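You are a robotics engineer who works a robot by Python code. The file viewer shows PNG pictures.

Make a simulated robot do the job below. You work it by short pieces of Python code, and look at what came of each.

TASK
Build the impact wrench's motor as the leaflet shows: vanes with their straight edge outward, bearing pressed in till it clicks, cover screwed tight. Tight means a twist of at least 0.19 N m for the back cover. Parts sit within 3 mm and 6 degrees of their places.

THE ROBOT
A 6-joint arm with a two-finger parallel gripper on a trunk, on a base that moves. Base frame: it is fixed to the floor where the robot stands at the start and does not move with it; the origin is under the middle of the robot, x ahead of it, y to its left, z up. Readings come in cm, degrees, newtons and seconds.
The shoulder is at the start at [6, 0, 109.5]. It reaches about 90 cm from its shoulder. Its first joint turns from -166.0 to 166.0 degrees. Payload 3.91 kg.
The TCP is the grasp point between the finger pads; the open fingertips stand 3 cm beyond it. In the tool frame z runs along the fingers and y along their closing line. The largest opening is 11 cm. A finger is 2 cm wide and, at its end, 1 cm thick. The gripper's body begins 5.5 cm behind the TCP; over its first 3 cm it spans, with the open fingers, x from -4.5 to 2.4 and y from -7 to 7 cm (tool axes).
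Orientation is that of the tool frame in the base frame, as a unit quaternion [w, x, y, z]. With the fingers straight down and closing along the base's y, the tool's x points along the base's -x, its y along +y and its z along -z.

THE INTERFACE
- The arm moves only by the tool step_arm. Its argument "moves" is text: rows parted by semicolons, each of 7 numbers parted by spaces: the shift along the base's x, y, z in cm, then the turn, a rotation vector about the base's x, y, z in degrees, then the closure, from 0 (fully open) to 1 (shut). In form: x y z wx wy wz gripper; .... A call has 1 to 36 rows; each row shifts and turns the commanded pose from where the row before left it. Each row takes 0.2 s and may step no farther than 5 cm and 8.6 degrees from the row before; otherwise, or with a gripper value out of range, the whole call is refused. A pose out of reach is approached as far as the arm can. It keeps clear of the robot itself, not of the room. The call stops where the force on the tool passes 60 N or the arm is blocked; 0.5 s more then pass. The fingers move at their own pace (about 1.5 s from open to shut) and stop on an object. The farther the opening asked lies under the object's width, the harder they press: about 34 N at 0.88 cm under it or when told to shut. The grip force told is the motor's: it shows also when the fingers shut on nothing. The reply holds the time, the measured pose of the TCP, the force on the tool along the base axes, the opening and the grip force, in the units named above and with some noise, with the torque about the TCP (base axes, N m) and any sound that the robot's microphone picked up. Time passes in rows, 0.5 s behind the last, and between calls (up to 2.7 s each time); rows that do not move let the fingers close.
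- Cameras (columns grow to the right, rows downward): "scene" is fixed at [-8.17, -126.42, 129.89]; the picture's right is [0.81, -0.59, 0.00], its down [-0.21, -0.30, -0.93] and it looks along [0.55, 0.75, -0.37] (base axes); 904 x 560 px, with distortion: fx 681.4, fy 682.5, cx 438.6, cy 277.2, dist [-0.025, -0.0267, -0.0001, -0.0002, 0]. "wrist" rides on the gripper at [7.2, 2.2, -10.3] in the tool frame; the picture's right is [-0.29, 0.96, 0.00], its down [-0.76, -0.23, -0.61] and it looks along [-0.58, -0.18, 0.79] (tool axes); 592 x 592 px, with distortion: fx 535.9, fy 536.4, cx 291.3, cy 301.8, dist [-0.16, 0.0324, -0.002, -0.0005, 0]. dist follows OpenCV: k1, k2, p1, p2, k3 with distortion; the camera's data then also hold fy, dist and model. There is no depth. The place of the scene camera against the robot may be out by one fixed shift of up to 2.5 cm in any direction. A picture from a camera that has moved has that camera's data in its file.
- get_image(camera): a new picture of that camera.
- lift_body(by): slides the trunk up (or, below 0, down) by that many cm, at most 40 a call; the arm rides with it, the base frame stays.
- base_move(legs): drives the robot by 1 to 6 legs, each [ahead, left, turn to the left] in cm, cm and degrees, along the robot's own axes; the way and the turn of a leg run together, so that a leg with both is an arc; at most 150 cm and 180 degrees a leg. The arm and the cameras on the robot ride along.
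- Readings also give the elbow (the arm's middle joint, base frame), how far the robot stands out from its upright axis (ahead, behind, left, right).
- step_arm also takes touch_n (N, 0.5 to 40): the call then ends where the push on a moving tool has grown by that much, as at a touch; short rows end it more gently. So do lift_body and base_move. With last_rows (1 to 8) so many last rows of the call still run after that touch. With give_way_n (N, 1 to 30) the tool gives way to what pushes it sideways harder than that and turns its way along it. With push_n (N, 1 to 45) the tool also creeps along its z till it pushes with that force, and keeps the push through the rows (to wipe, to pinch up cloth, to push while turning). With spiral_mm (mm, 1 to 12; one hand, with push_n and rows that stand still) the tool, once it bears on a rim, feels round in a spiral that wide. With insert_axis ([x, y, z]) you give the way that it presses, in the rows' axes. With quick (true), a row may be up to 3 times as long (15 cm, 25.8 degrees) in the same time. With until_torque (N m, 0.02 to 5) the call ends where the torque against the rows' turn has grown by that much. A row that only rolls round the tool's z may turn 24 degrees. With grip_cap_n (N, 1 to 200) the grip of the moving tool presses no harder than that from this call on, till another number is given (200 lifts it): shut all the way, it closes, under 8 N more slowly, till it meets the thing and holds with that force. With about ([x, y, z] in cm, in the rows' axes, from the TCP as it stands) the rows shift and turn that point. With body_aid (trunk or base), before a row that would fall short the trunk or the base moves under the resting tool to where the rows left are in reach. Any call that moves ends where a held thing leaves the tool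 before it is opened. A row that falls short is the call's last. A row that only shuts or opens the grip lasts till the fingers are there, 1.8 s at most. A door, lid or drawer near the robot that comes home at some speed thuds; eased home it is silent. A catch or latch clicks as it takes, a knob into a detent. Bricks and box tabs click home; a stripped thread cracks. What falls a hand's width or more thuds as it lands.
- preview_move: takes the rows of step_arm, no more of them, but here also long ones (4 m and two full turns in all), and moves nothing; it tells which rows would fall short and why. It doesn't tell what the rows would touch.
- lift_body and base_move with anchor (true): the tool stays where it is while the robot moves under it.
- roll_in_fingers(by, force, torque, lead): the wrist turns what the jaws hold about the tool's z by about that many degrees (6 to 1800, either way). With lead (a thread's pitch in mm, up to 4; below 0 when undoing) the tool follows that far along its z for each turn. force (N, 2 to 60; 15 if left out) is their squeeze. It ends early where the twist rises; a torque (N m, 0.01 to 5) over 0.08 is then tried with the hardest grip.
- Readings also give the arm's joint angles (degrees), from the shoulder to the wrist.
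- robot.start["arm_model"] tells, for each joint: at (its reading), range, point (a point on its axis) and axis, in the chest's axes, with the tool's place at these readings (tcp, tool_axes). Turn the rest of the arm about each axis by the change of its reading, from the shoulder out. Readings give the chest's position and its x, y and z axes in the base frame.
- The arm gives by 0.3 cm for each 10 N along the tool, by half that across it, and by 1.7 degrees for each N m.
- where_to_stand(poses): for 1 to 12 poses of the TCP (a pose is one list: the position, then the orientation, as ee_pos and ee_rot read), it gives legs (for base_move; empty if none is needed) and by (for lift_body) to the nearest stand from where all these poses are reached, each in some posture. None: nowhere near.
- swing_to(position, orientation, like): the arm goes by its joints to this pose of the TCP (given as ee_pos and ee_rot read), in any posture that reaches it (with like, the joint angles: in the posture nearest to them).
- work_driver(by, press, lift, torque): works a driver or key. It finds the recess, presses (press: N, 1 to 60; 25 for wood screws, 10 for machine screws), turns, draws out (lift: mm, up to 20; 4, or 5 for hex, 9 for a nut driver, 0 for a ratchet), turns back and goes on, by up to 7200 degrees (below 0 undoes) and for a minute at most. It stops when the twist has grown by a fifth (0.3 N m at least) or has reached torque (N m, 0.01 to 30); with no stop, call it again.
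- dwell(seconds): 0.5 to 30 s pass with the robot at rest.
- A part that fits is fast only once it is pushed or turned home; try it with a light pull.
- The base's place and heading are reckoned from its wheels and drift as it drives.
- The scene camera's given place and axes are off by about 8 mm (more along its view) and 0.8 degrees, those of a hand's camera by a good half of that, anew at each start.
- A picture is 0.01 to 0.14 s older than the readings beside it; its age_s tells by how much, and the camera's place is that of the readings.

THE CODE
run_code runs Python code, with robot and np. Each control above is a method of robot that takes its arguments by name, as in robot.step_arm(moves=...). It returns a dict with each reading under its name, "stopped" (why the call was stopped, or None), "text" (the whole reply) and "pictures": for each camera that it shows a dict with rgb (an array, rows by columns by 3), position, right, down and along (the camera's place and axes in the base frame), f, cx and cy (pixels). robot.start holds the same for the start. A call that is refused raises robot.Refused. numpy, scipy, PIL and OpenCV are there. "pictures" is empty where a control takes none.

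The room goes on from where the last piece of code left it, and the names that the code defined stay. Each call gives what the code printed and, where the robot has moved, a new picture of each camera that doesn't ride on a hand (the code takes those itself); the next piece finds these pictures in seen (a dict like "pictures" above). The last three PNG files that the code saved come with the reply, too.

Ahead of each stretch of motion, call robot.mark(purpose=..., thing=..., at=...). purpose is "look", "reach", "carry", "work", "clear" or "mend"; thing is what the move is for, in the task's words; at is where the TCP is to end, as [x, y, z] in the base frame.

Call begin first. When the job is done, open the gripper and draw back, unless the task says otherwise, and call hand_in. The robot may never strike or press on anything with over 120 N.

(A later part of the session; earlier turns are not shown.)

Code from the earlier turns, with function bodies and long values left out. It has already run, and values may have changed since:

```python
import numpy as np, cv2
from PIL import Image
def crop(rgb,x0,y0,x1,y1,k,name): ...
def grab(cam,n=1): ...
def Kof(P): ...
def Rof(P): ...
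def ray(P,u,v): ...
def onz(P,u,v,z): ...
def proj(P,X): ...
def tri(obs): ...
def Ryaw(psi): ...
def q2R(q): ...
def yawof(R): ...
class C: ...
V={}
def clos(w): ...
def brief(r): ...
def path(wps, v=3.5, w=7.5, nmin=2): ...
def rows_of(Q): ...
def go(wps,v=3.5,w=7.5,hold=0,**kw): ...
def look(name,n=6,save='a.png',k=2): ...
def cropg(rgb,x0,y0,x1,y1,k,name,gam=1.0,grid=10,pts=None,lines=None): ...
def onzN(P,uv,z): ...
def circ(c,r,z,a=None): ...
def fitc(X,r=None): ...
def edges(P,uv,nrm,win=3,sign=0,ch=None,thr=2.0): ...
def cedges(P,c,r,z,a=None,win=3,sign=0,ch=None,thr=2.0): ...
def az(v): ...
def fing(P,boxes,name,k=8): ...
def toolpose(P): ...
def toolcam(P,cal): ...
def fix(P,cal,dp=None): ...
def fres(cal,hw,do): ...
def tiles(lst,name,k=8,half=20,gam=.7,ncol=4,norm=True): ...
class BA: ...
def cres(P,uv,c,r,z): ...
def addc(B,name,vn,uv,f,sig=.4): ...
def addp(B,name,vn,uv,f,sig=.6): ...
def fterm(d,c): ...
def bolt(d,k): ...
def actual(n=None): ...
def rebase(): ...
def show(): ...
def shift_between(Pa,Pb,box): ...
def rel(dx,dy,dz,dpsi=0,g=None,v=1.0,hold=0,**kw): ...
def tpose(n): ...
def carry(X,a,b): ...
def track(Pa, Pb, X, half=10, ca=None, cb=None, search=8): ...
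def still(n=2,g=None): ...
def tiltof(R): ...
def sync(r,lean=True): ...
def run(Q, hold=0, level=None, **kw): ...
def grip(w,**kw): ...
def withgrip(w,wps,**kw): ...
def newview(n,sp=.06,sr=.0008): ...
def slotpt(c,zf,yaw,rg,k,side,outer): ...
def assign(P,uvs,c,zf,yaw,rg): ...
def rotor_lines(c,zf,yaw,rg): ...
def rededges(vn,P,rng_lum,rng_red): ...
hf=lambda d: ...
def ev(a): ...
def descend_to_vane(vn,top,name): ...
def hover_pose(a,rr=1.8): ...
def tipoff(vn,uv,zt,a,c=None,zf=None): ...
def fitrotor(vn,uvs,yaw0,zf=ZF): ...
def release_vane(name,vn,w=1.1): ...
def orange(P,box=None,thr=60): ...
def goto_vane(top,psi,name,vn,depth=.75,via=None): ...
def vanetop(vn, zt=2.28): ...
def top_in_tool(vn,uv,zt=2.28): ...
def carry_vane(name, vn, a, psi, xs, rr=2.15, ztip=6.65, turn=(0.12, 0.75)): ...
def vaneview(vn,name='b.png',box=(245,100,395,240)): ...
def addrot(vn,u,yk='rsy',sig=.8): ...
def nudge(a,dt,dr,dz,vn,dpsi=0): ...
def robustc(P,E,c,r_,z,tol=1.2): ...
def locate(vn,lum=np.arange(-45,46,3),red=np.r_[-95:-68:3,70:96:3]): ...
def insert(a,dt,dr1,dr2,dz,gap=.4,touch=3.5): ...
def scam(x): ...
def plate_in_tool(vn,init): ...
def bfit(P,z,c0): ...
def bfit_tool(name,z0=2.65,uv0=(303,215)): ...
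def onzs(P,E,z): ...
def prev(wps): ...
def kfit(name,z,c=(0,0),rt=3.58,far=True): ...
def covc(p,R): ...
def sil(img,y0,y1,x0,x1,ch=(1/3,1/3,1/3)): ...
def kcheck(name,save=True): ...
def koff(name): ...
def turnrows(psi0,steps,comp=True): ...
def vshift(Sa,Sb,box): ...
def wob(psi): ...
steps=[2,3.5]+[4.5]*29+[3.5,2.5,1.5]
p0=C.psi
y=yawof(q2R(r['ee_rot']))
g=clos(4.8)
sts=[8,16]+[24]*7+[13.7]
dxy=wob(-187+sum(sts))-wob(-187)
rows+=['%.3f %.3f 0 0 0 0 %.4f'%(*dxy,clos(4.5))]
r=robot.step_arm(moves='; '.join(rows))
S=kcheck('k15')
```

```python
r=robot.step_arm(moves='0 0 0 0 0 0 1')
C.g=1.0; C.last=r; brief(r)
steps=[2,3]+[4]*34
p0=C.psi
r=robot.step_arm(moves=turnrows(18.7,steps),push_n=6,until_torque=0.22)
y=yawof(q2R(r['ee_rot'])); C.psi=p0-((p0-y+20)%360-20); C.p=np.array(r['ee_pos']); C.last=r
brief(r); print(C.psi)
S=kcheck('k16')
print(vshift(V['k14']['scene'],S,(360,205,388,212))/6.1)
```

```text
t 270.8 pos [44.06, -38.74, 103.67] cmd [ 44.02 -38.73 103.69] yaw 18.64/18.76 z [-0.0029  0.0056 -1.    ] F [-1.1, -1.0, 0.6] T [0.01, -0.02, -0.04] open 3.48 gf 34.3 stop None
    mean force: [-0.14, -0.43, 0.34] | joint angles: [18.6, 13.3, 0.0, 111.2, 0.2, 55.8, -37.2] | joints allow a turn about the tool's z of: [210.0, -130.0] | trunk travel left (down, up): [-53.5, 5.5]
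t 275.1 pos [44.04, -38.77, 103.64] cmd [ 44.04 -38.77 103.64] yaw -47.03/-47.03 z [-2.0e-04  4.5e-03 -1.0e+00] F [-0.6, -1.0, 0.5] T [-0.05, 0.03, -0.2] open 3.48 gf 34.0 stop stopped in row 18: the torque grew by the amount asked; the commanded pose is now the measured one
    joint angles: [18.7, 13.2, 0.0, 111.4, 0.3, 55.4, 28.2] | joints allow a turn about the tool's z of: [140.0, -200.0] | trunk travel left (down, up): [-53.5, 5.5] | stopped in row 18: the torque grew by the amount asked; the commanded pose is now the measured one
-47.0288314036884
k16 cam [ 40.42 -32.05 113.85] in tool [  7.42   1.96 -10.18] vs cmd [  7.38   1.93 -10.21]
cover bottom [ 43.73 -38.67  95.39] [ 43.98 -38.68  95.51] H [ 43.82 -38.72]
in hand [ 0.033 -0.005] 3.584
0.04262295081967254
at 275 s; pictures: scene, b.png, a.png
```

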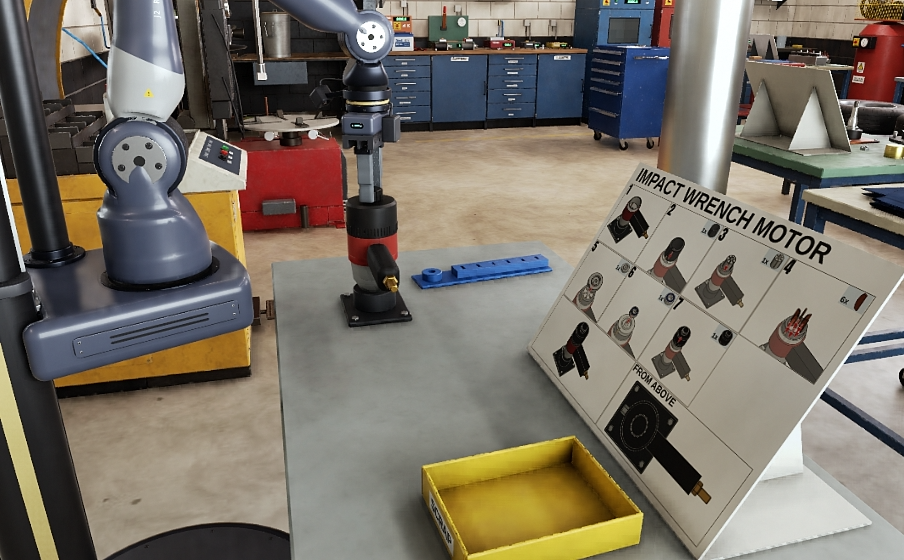

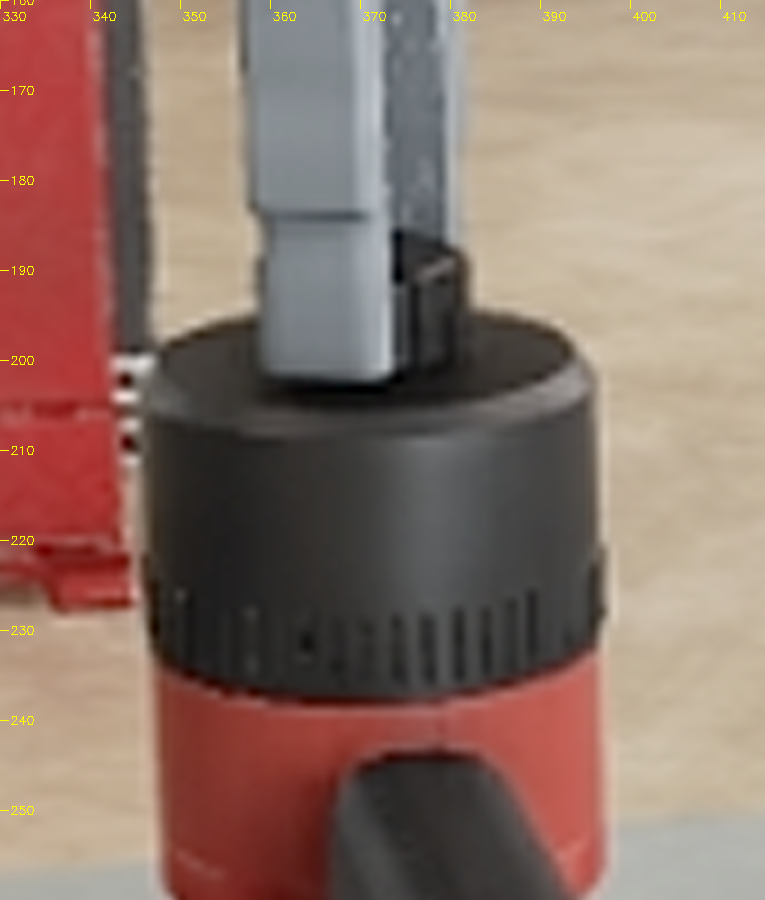

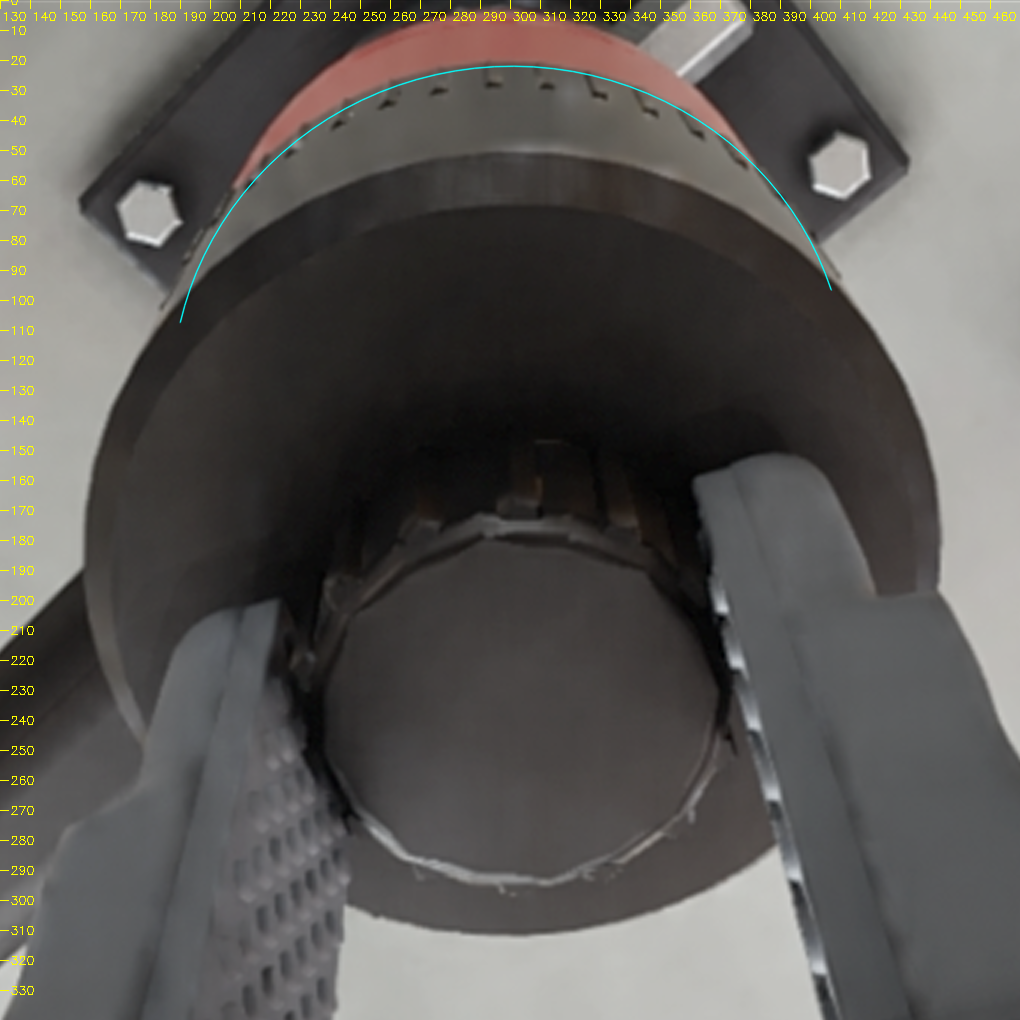

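```python
r=robot.step_arm(moves='0 0 0 0 0 -0.3 1; 0 0 0 0 0 -0.3 1; 0 0 0 0 0 -0.3 1; 0 0 0 0 0 -0.2 1',until_torque=0.75)
C.last=r; brief(r)
```

```text
t 275.9 pos [44.04, -38.78, 103.64] cmd [ 44.04 -38.77 103.64] yaw -47.03/-47.03 z [ 0.0016  0.0037 -1.    ] F [-2.3, 2.2, 0.5] T [0.0, -0.06, 0.19] open 3.48 gf 33.7 stop None
    joint angles: [18.8, 13.2, 0.0, 111.3, 0.4, 55.4, 28.1] | joints allow a turn about the tool's z of: [140.0, -200.0] | trunk travel left (down, up): [-53.5, 5.5]
at 276 s; pictures: scene
```

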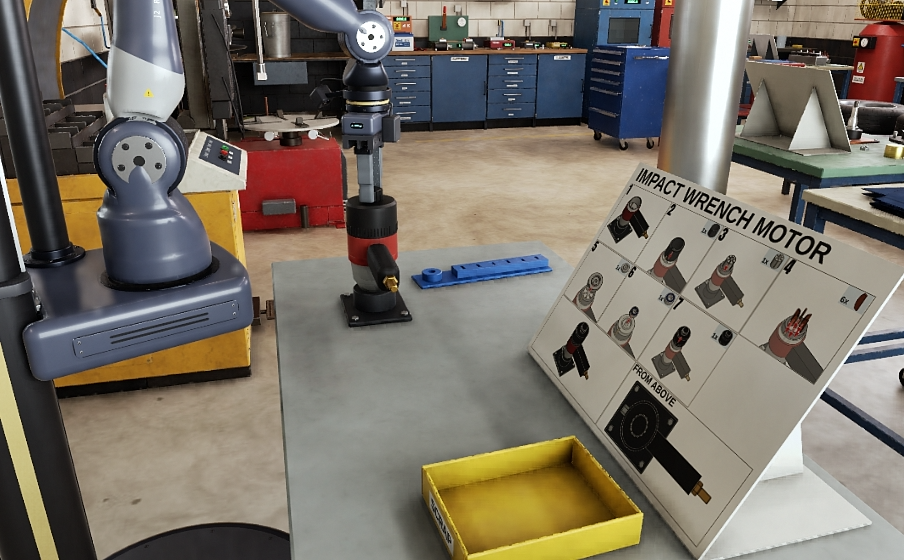

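```python
r=robot.step_arm(moves='0 0 0 0 0 -0.25 1; 0 0 0 0 0 -0.25 1; 0 0 0 0 0 0 1')
C.last=r; brief(r)
P=look('k17',save=None)
a=cropg(V['k16']['rgb'],130,0,470,340,2,None,gam=.6); b=cropg(V['k17']['rgb'],130,0,470,340,2,None,gam=.6)
Image.fromarray(np.hstack([a,b])).save('a.png')
```

```text
t 276.6 pos [44.04, -38.77, 103.64] cmd [ 44.04 -38.77 103.64] yaw -47.65/-47.03 z [ 0.0016  0.0037 -1.    ] F [-0.4, -0.6, 0.9] T [0.01, 0.01, 0.24] open 3.48 gf 33.6 stop None
    joint angles: [18.7, 13.2, 0.0, 111.4, 0.4, 55.4, 28.9] | joints allow a turn about the tool's z of: [140.0, -200.0] | trunk travel left (down, up): [-53.5, 5.5]
k17 cam [ 40.48 -31.98 113.85] in tool [  7.43   1.98 -10.19] vs cmd [  7.39   2.02 -10.21]
at 277 s; pictures: scene, a.png
```

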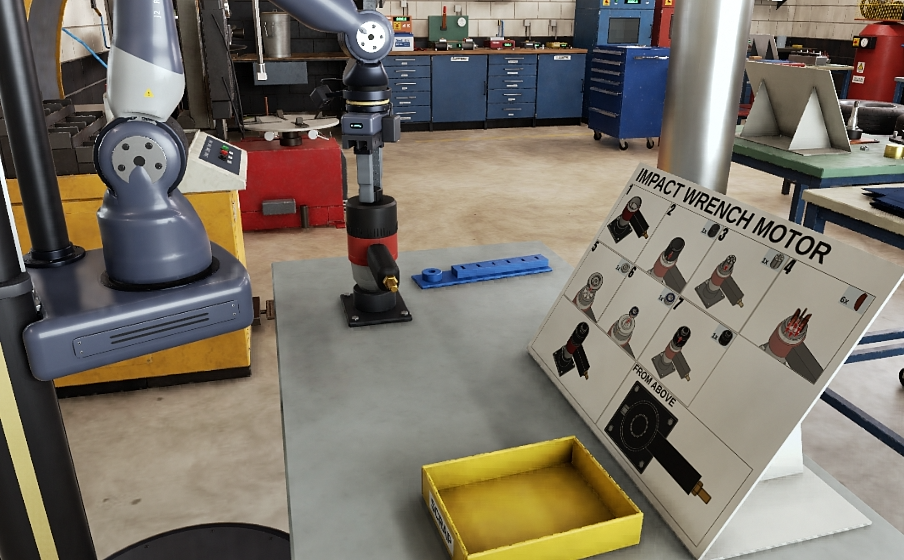

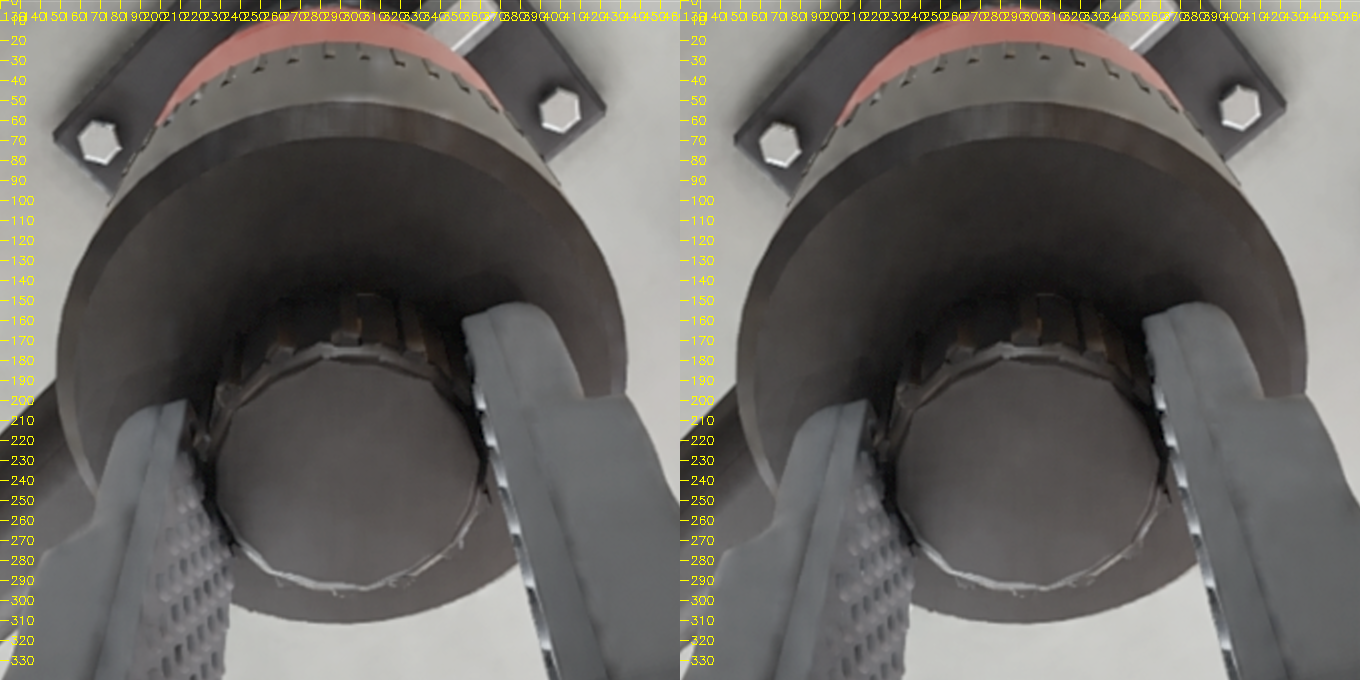

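```python
r=robot.step_arm(moves='; '.join('0 0 0 0 0 %.2f 1'%-a for a in (0.6,1,1,1,1,0.6,0.3)),until_torque=0.2)
C.last=r; brief(r)
```

```text
t 278.3 pos [44.03, -38.78, 103.64] cmd [ 44.04 -38.77 103.64] yaw -53.08/-47.03 z [ 0.0018  0.0036 -1.    ] F [0.4, 2.0, 0.9] T [0.04, 0.01, 0.3] open 3.48 gf 33.5 stop None
    joint angles: [18.8, 13.2, 0.0, 111.4, 0.4, 55.4, 34.3] | joints allow a turn about the tool's z of: [130.0, -200.0] | trunk travel left (down, up): [-53.5, 5.5]
at 278 s; pictures: scene
```

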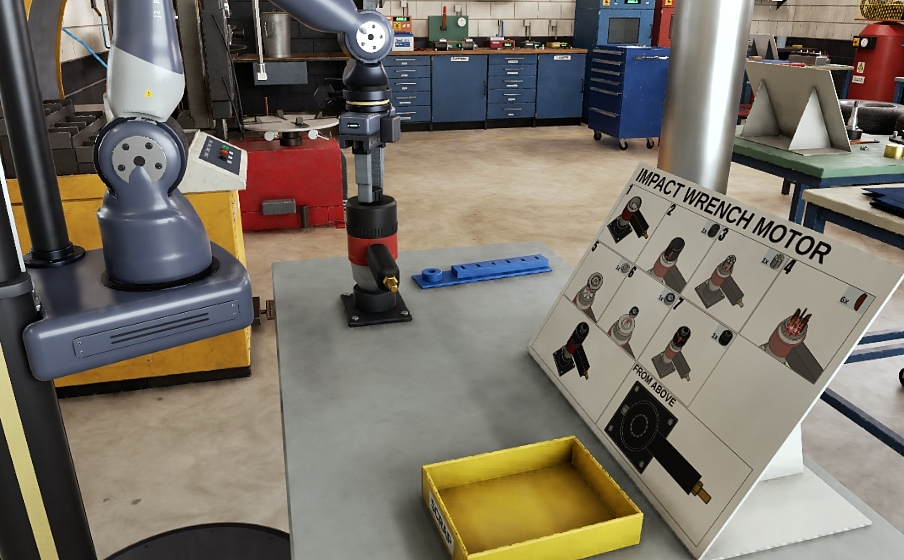

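```python
robot.mark(purpose='clear',thing='back cover',at=[41.5,-37.5,114])
sync(r,lean=False)
Q=withgrip(5.2,[(C.p[0],C.p[1],106.5,C.psi,clos(6.5)),(43.0,-38.3,111,C.psi,clos(9)),(41.5,-37.5,114,C.psi,0.0)],v=2.5)
r=run(Q)
P=look('end',save='a.png')
S=grab('scene',12); cropg(S['rgb'],325,170,425,335,6,'b.png',gam=.7)
print(vshift(V['k16']['scene'],S,(360,205,388,212))/6.1)
```

```text
t 280.7 pos [41.47, -37.27, 114.08] cmd [ 41.5 -37.5 114. ] yaw -53.74/-53.08 z [ 9.0e-04  6.3e-03 -1.0e+00] F [-0.4, -0.8, -0.7] T [-0.01, 0.01, 0.0] open 11.0 gf 0.0 stop None
    joint angles: [17.8, 0.0, 0.0, 104.7, 0.3, 75.4, 35.9] | joints allow a turn about the tool's z of: [130.0, -200.0] | trunk travel left (down, up): [-53.5, 5.5]
end cam [ 38.86 -30.42 124.3 ] in tool [  7.11   1.99 -10.18] vs cmd [  7.25   2.14 -10.3 ]
-0.03278688524590131
at 281 s; pictures: scene, a.png, b.png
```

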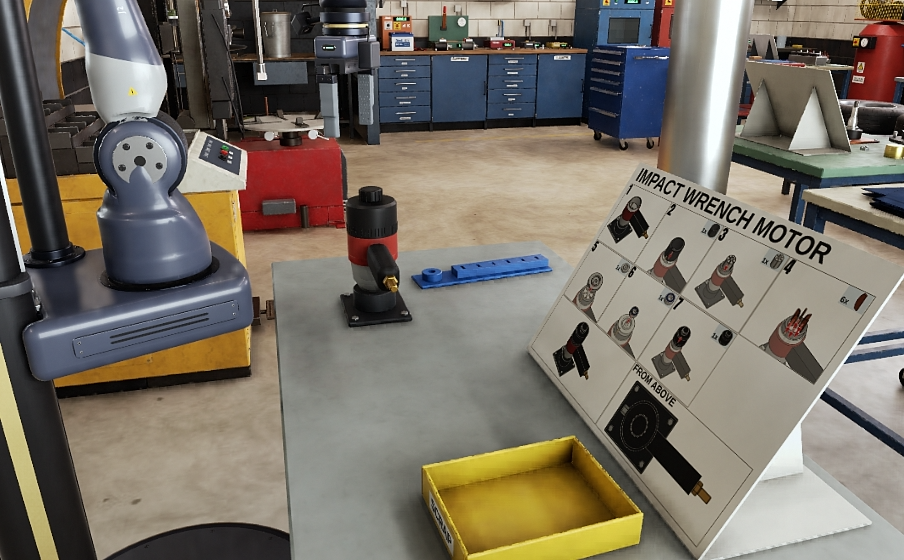

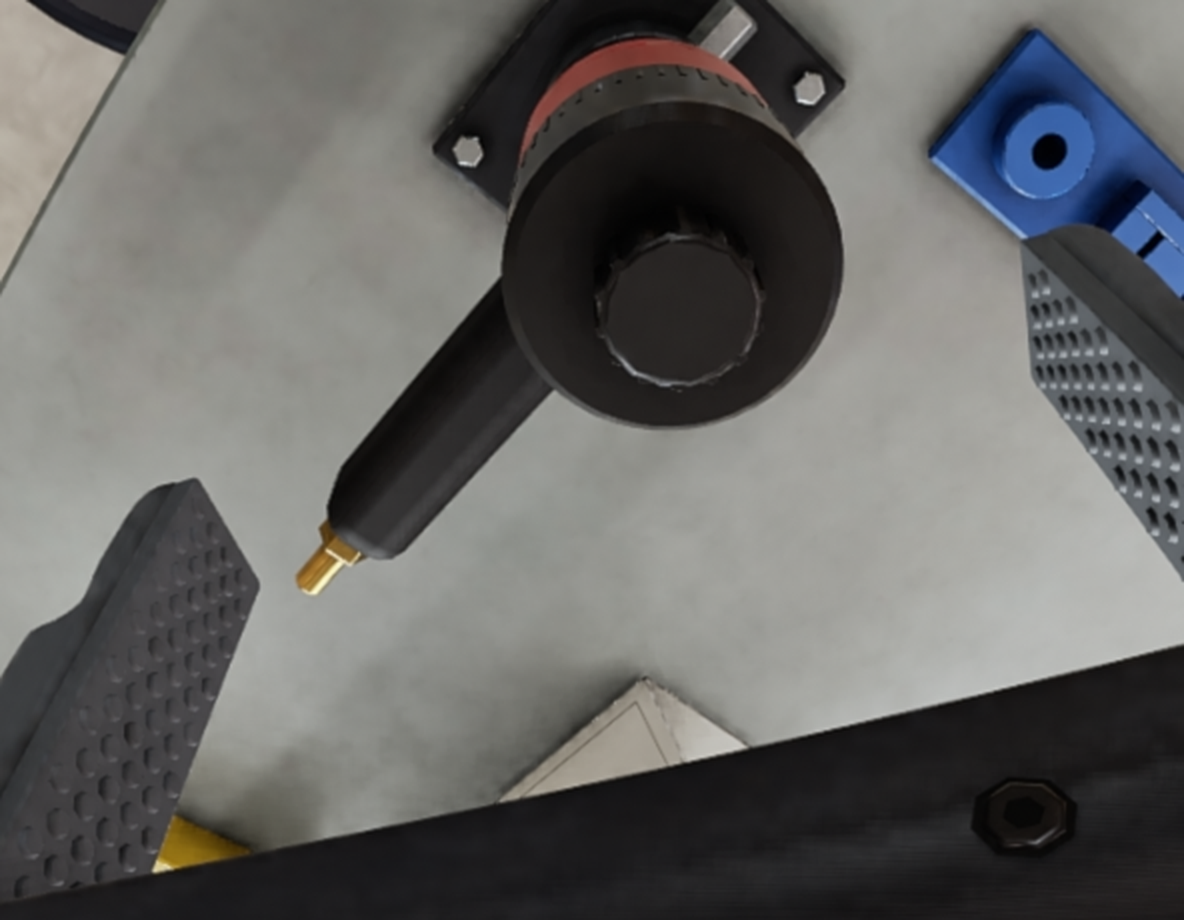

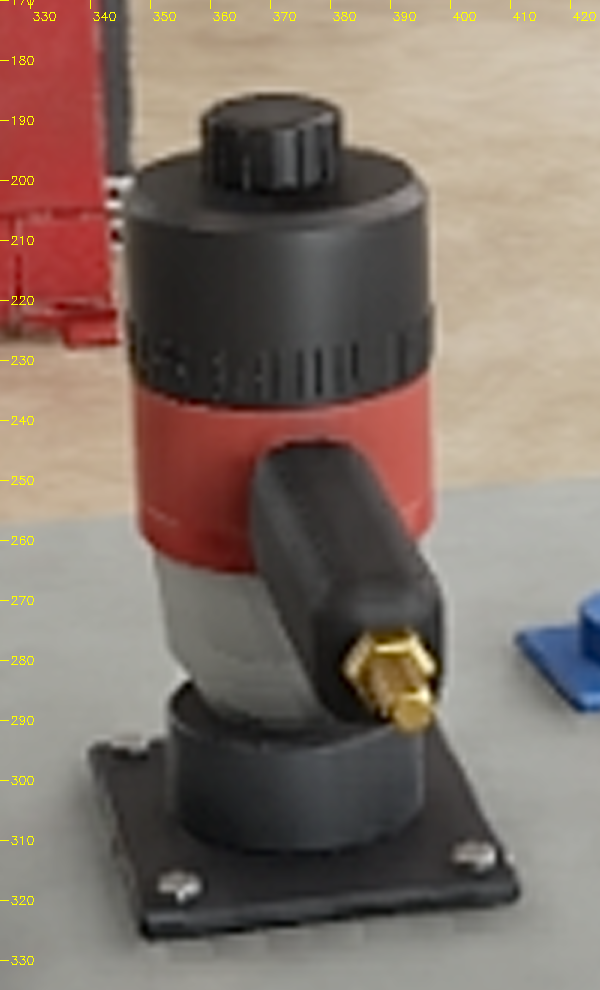

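Request:
hand_in()

```text
Handed in.
```

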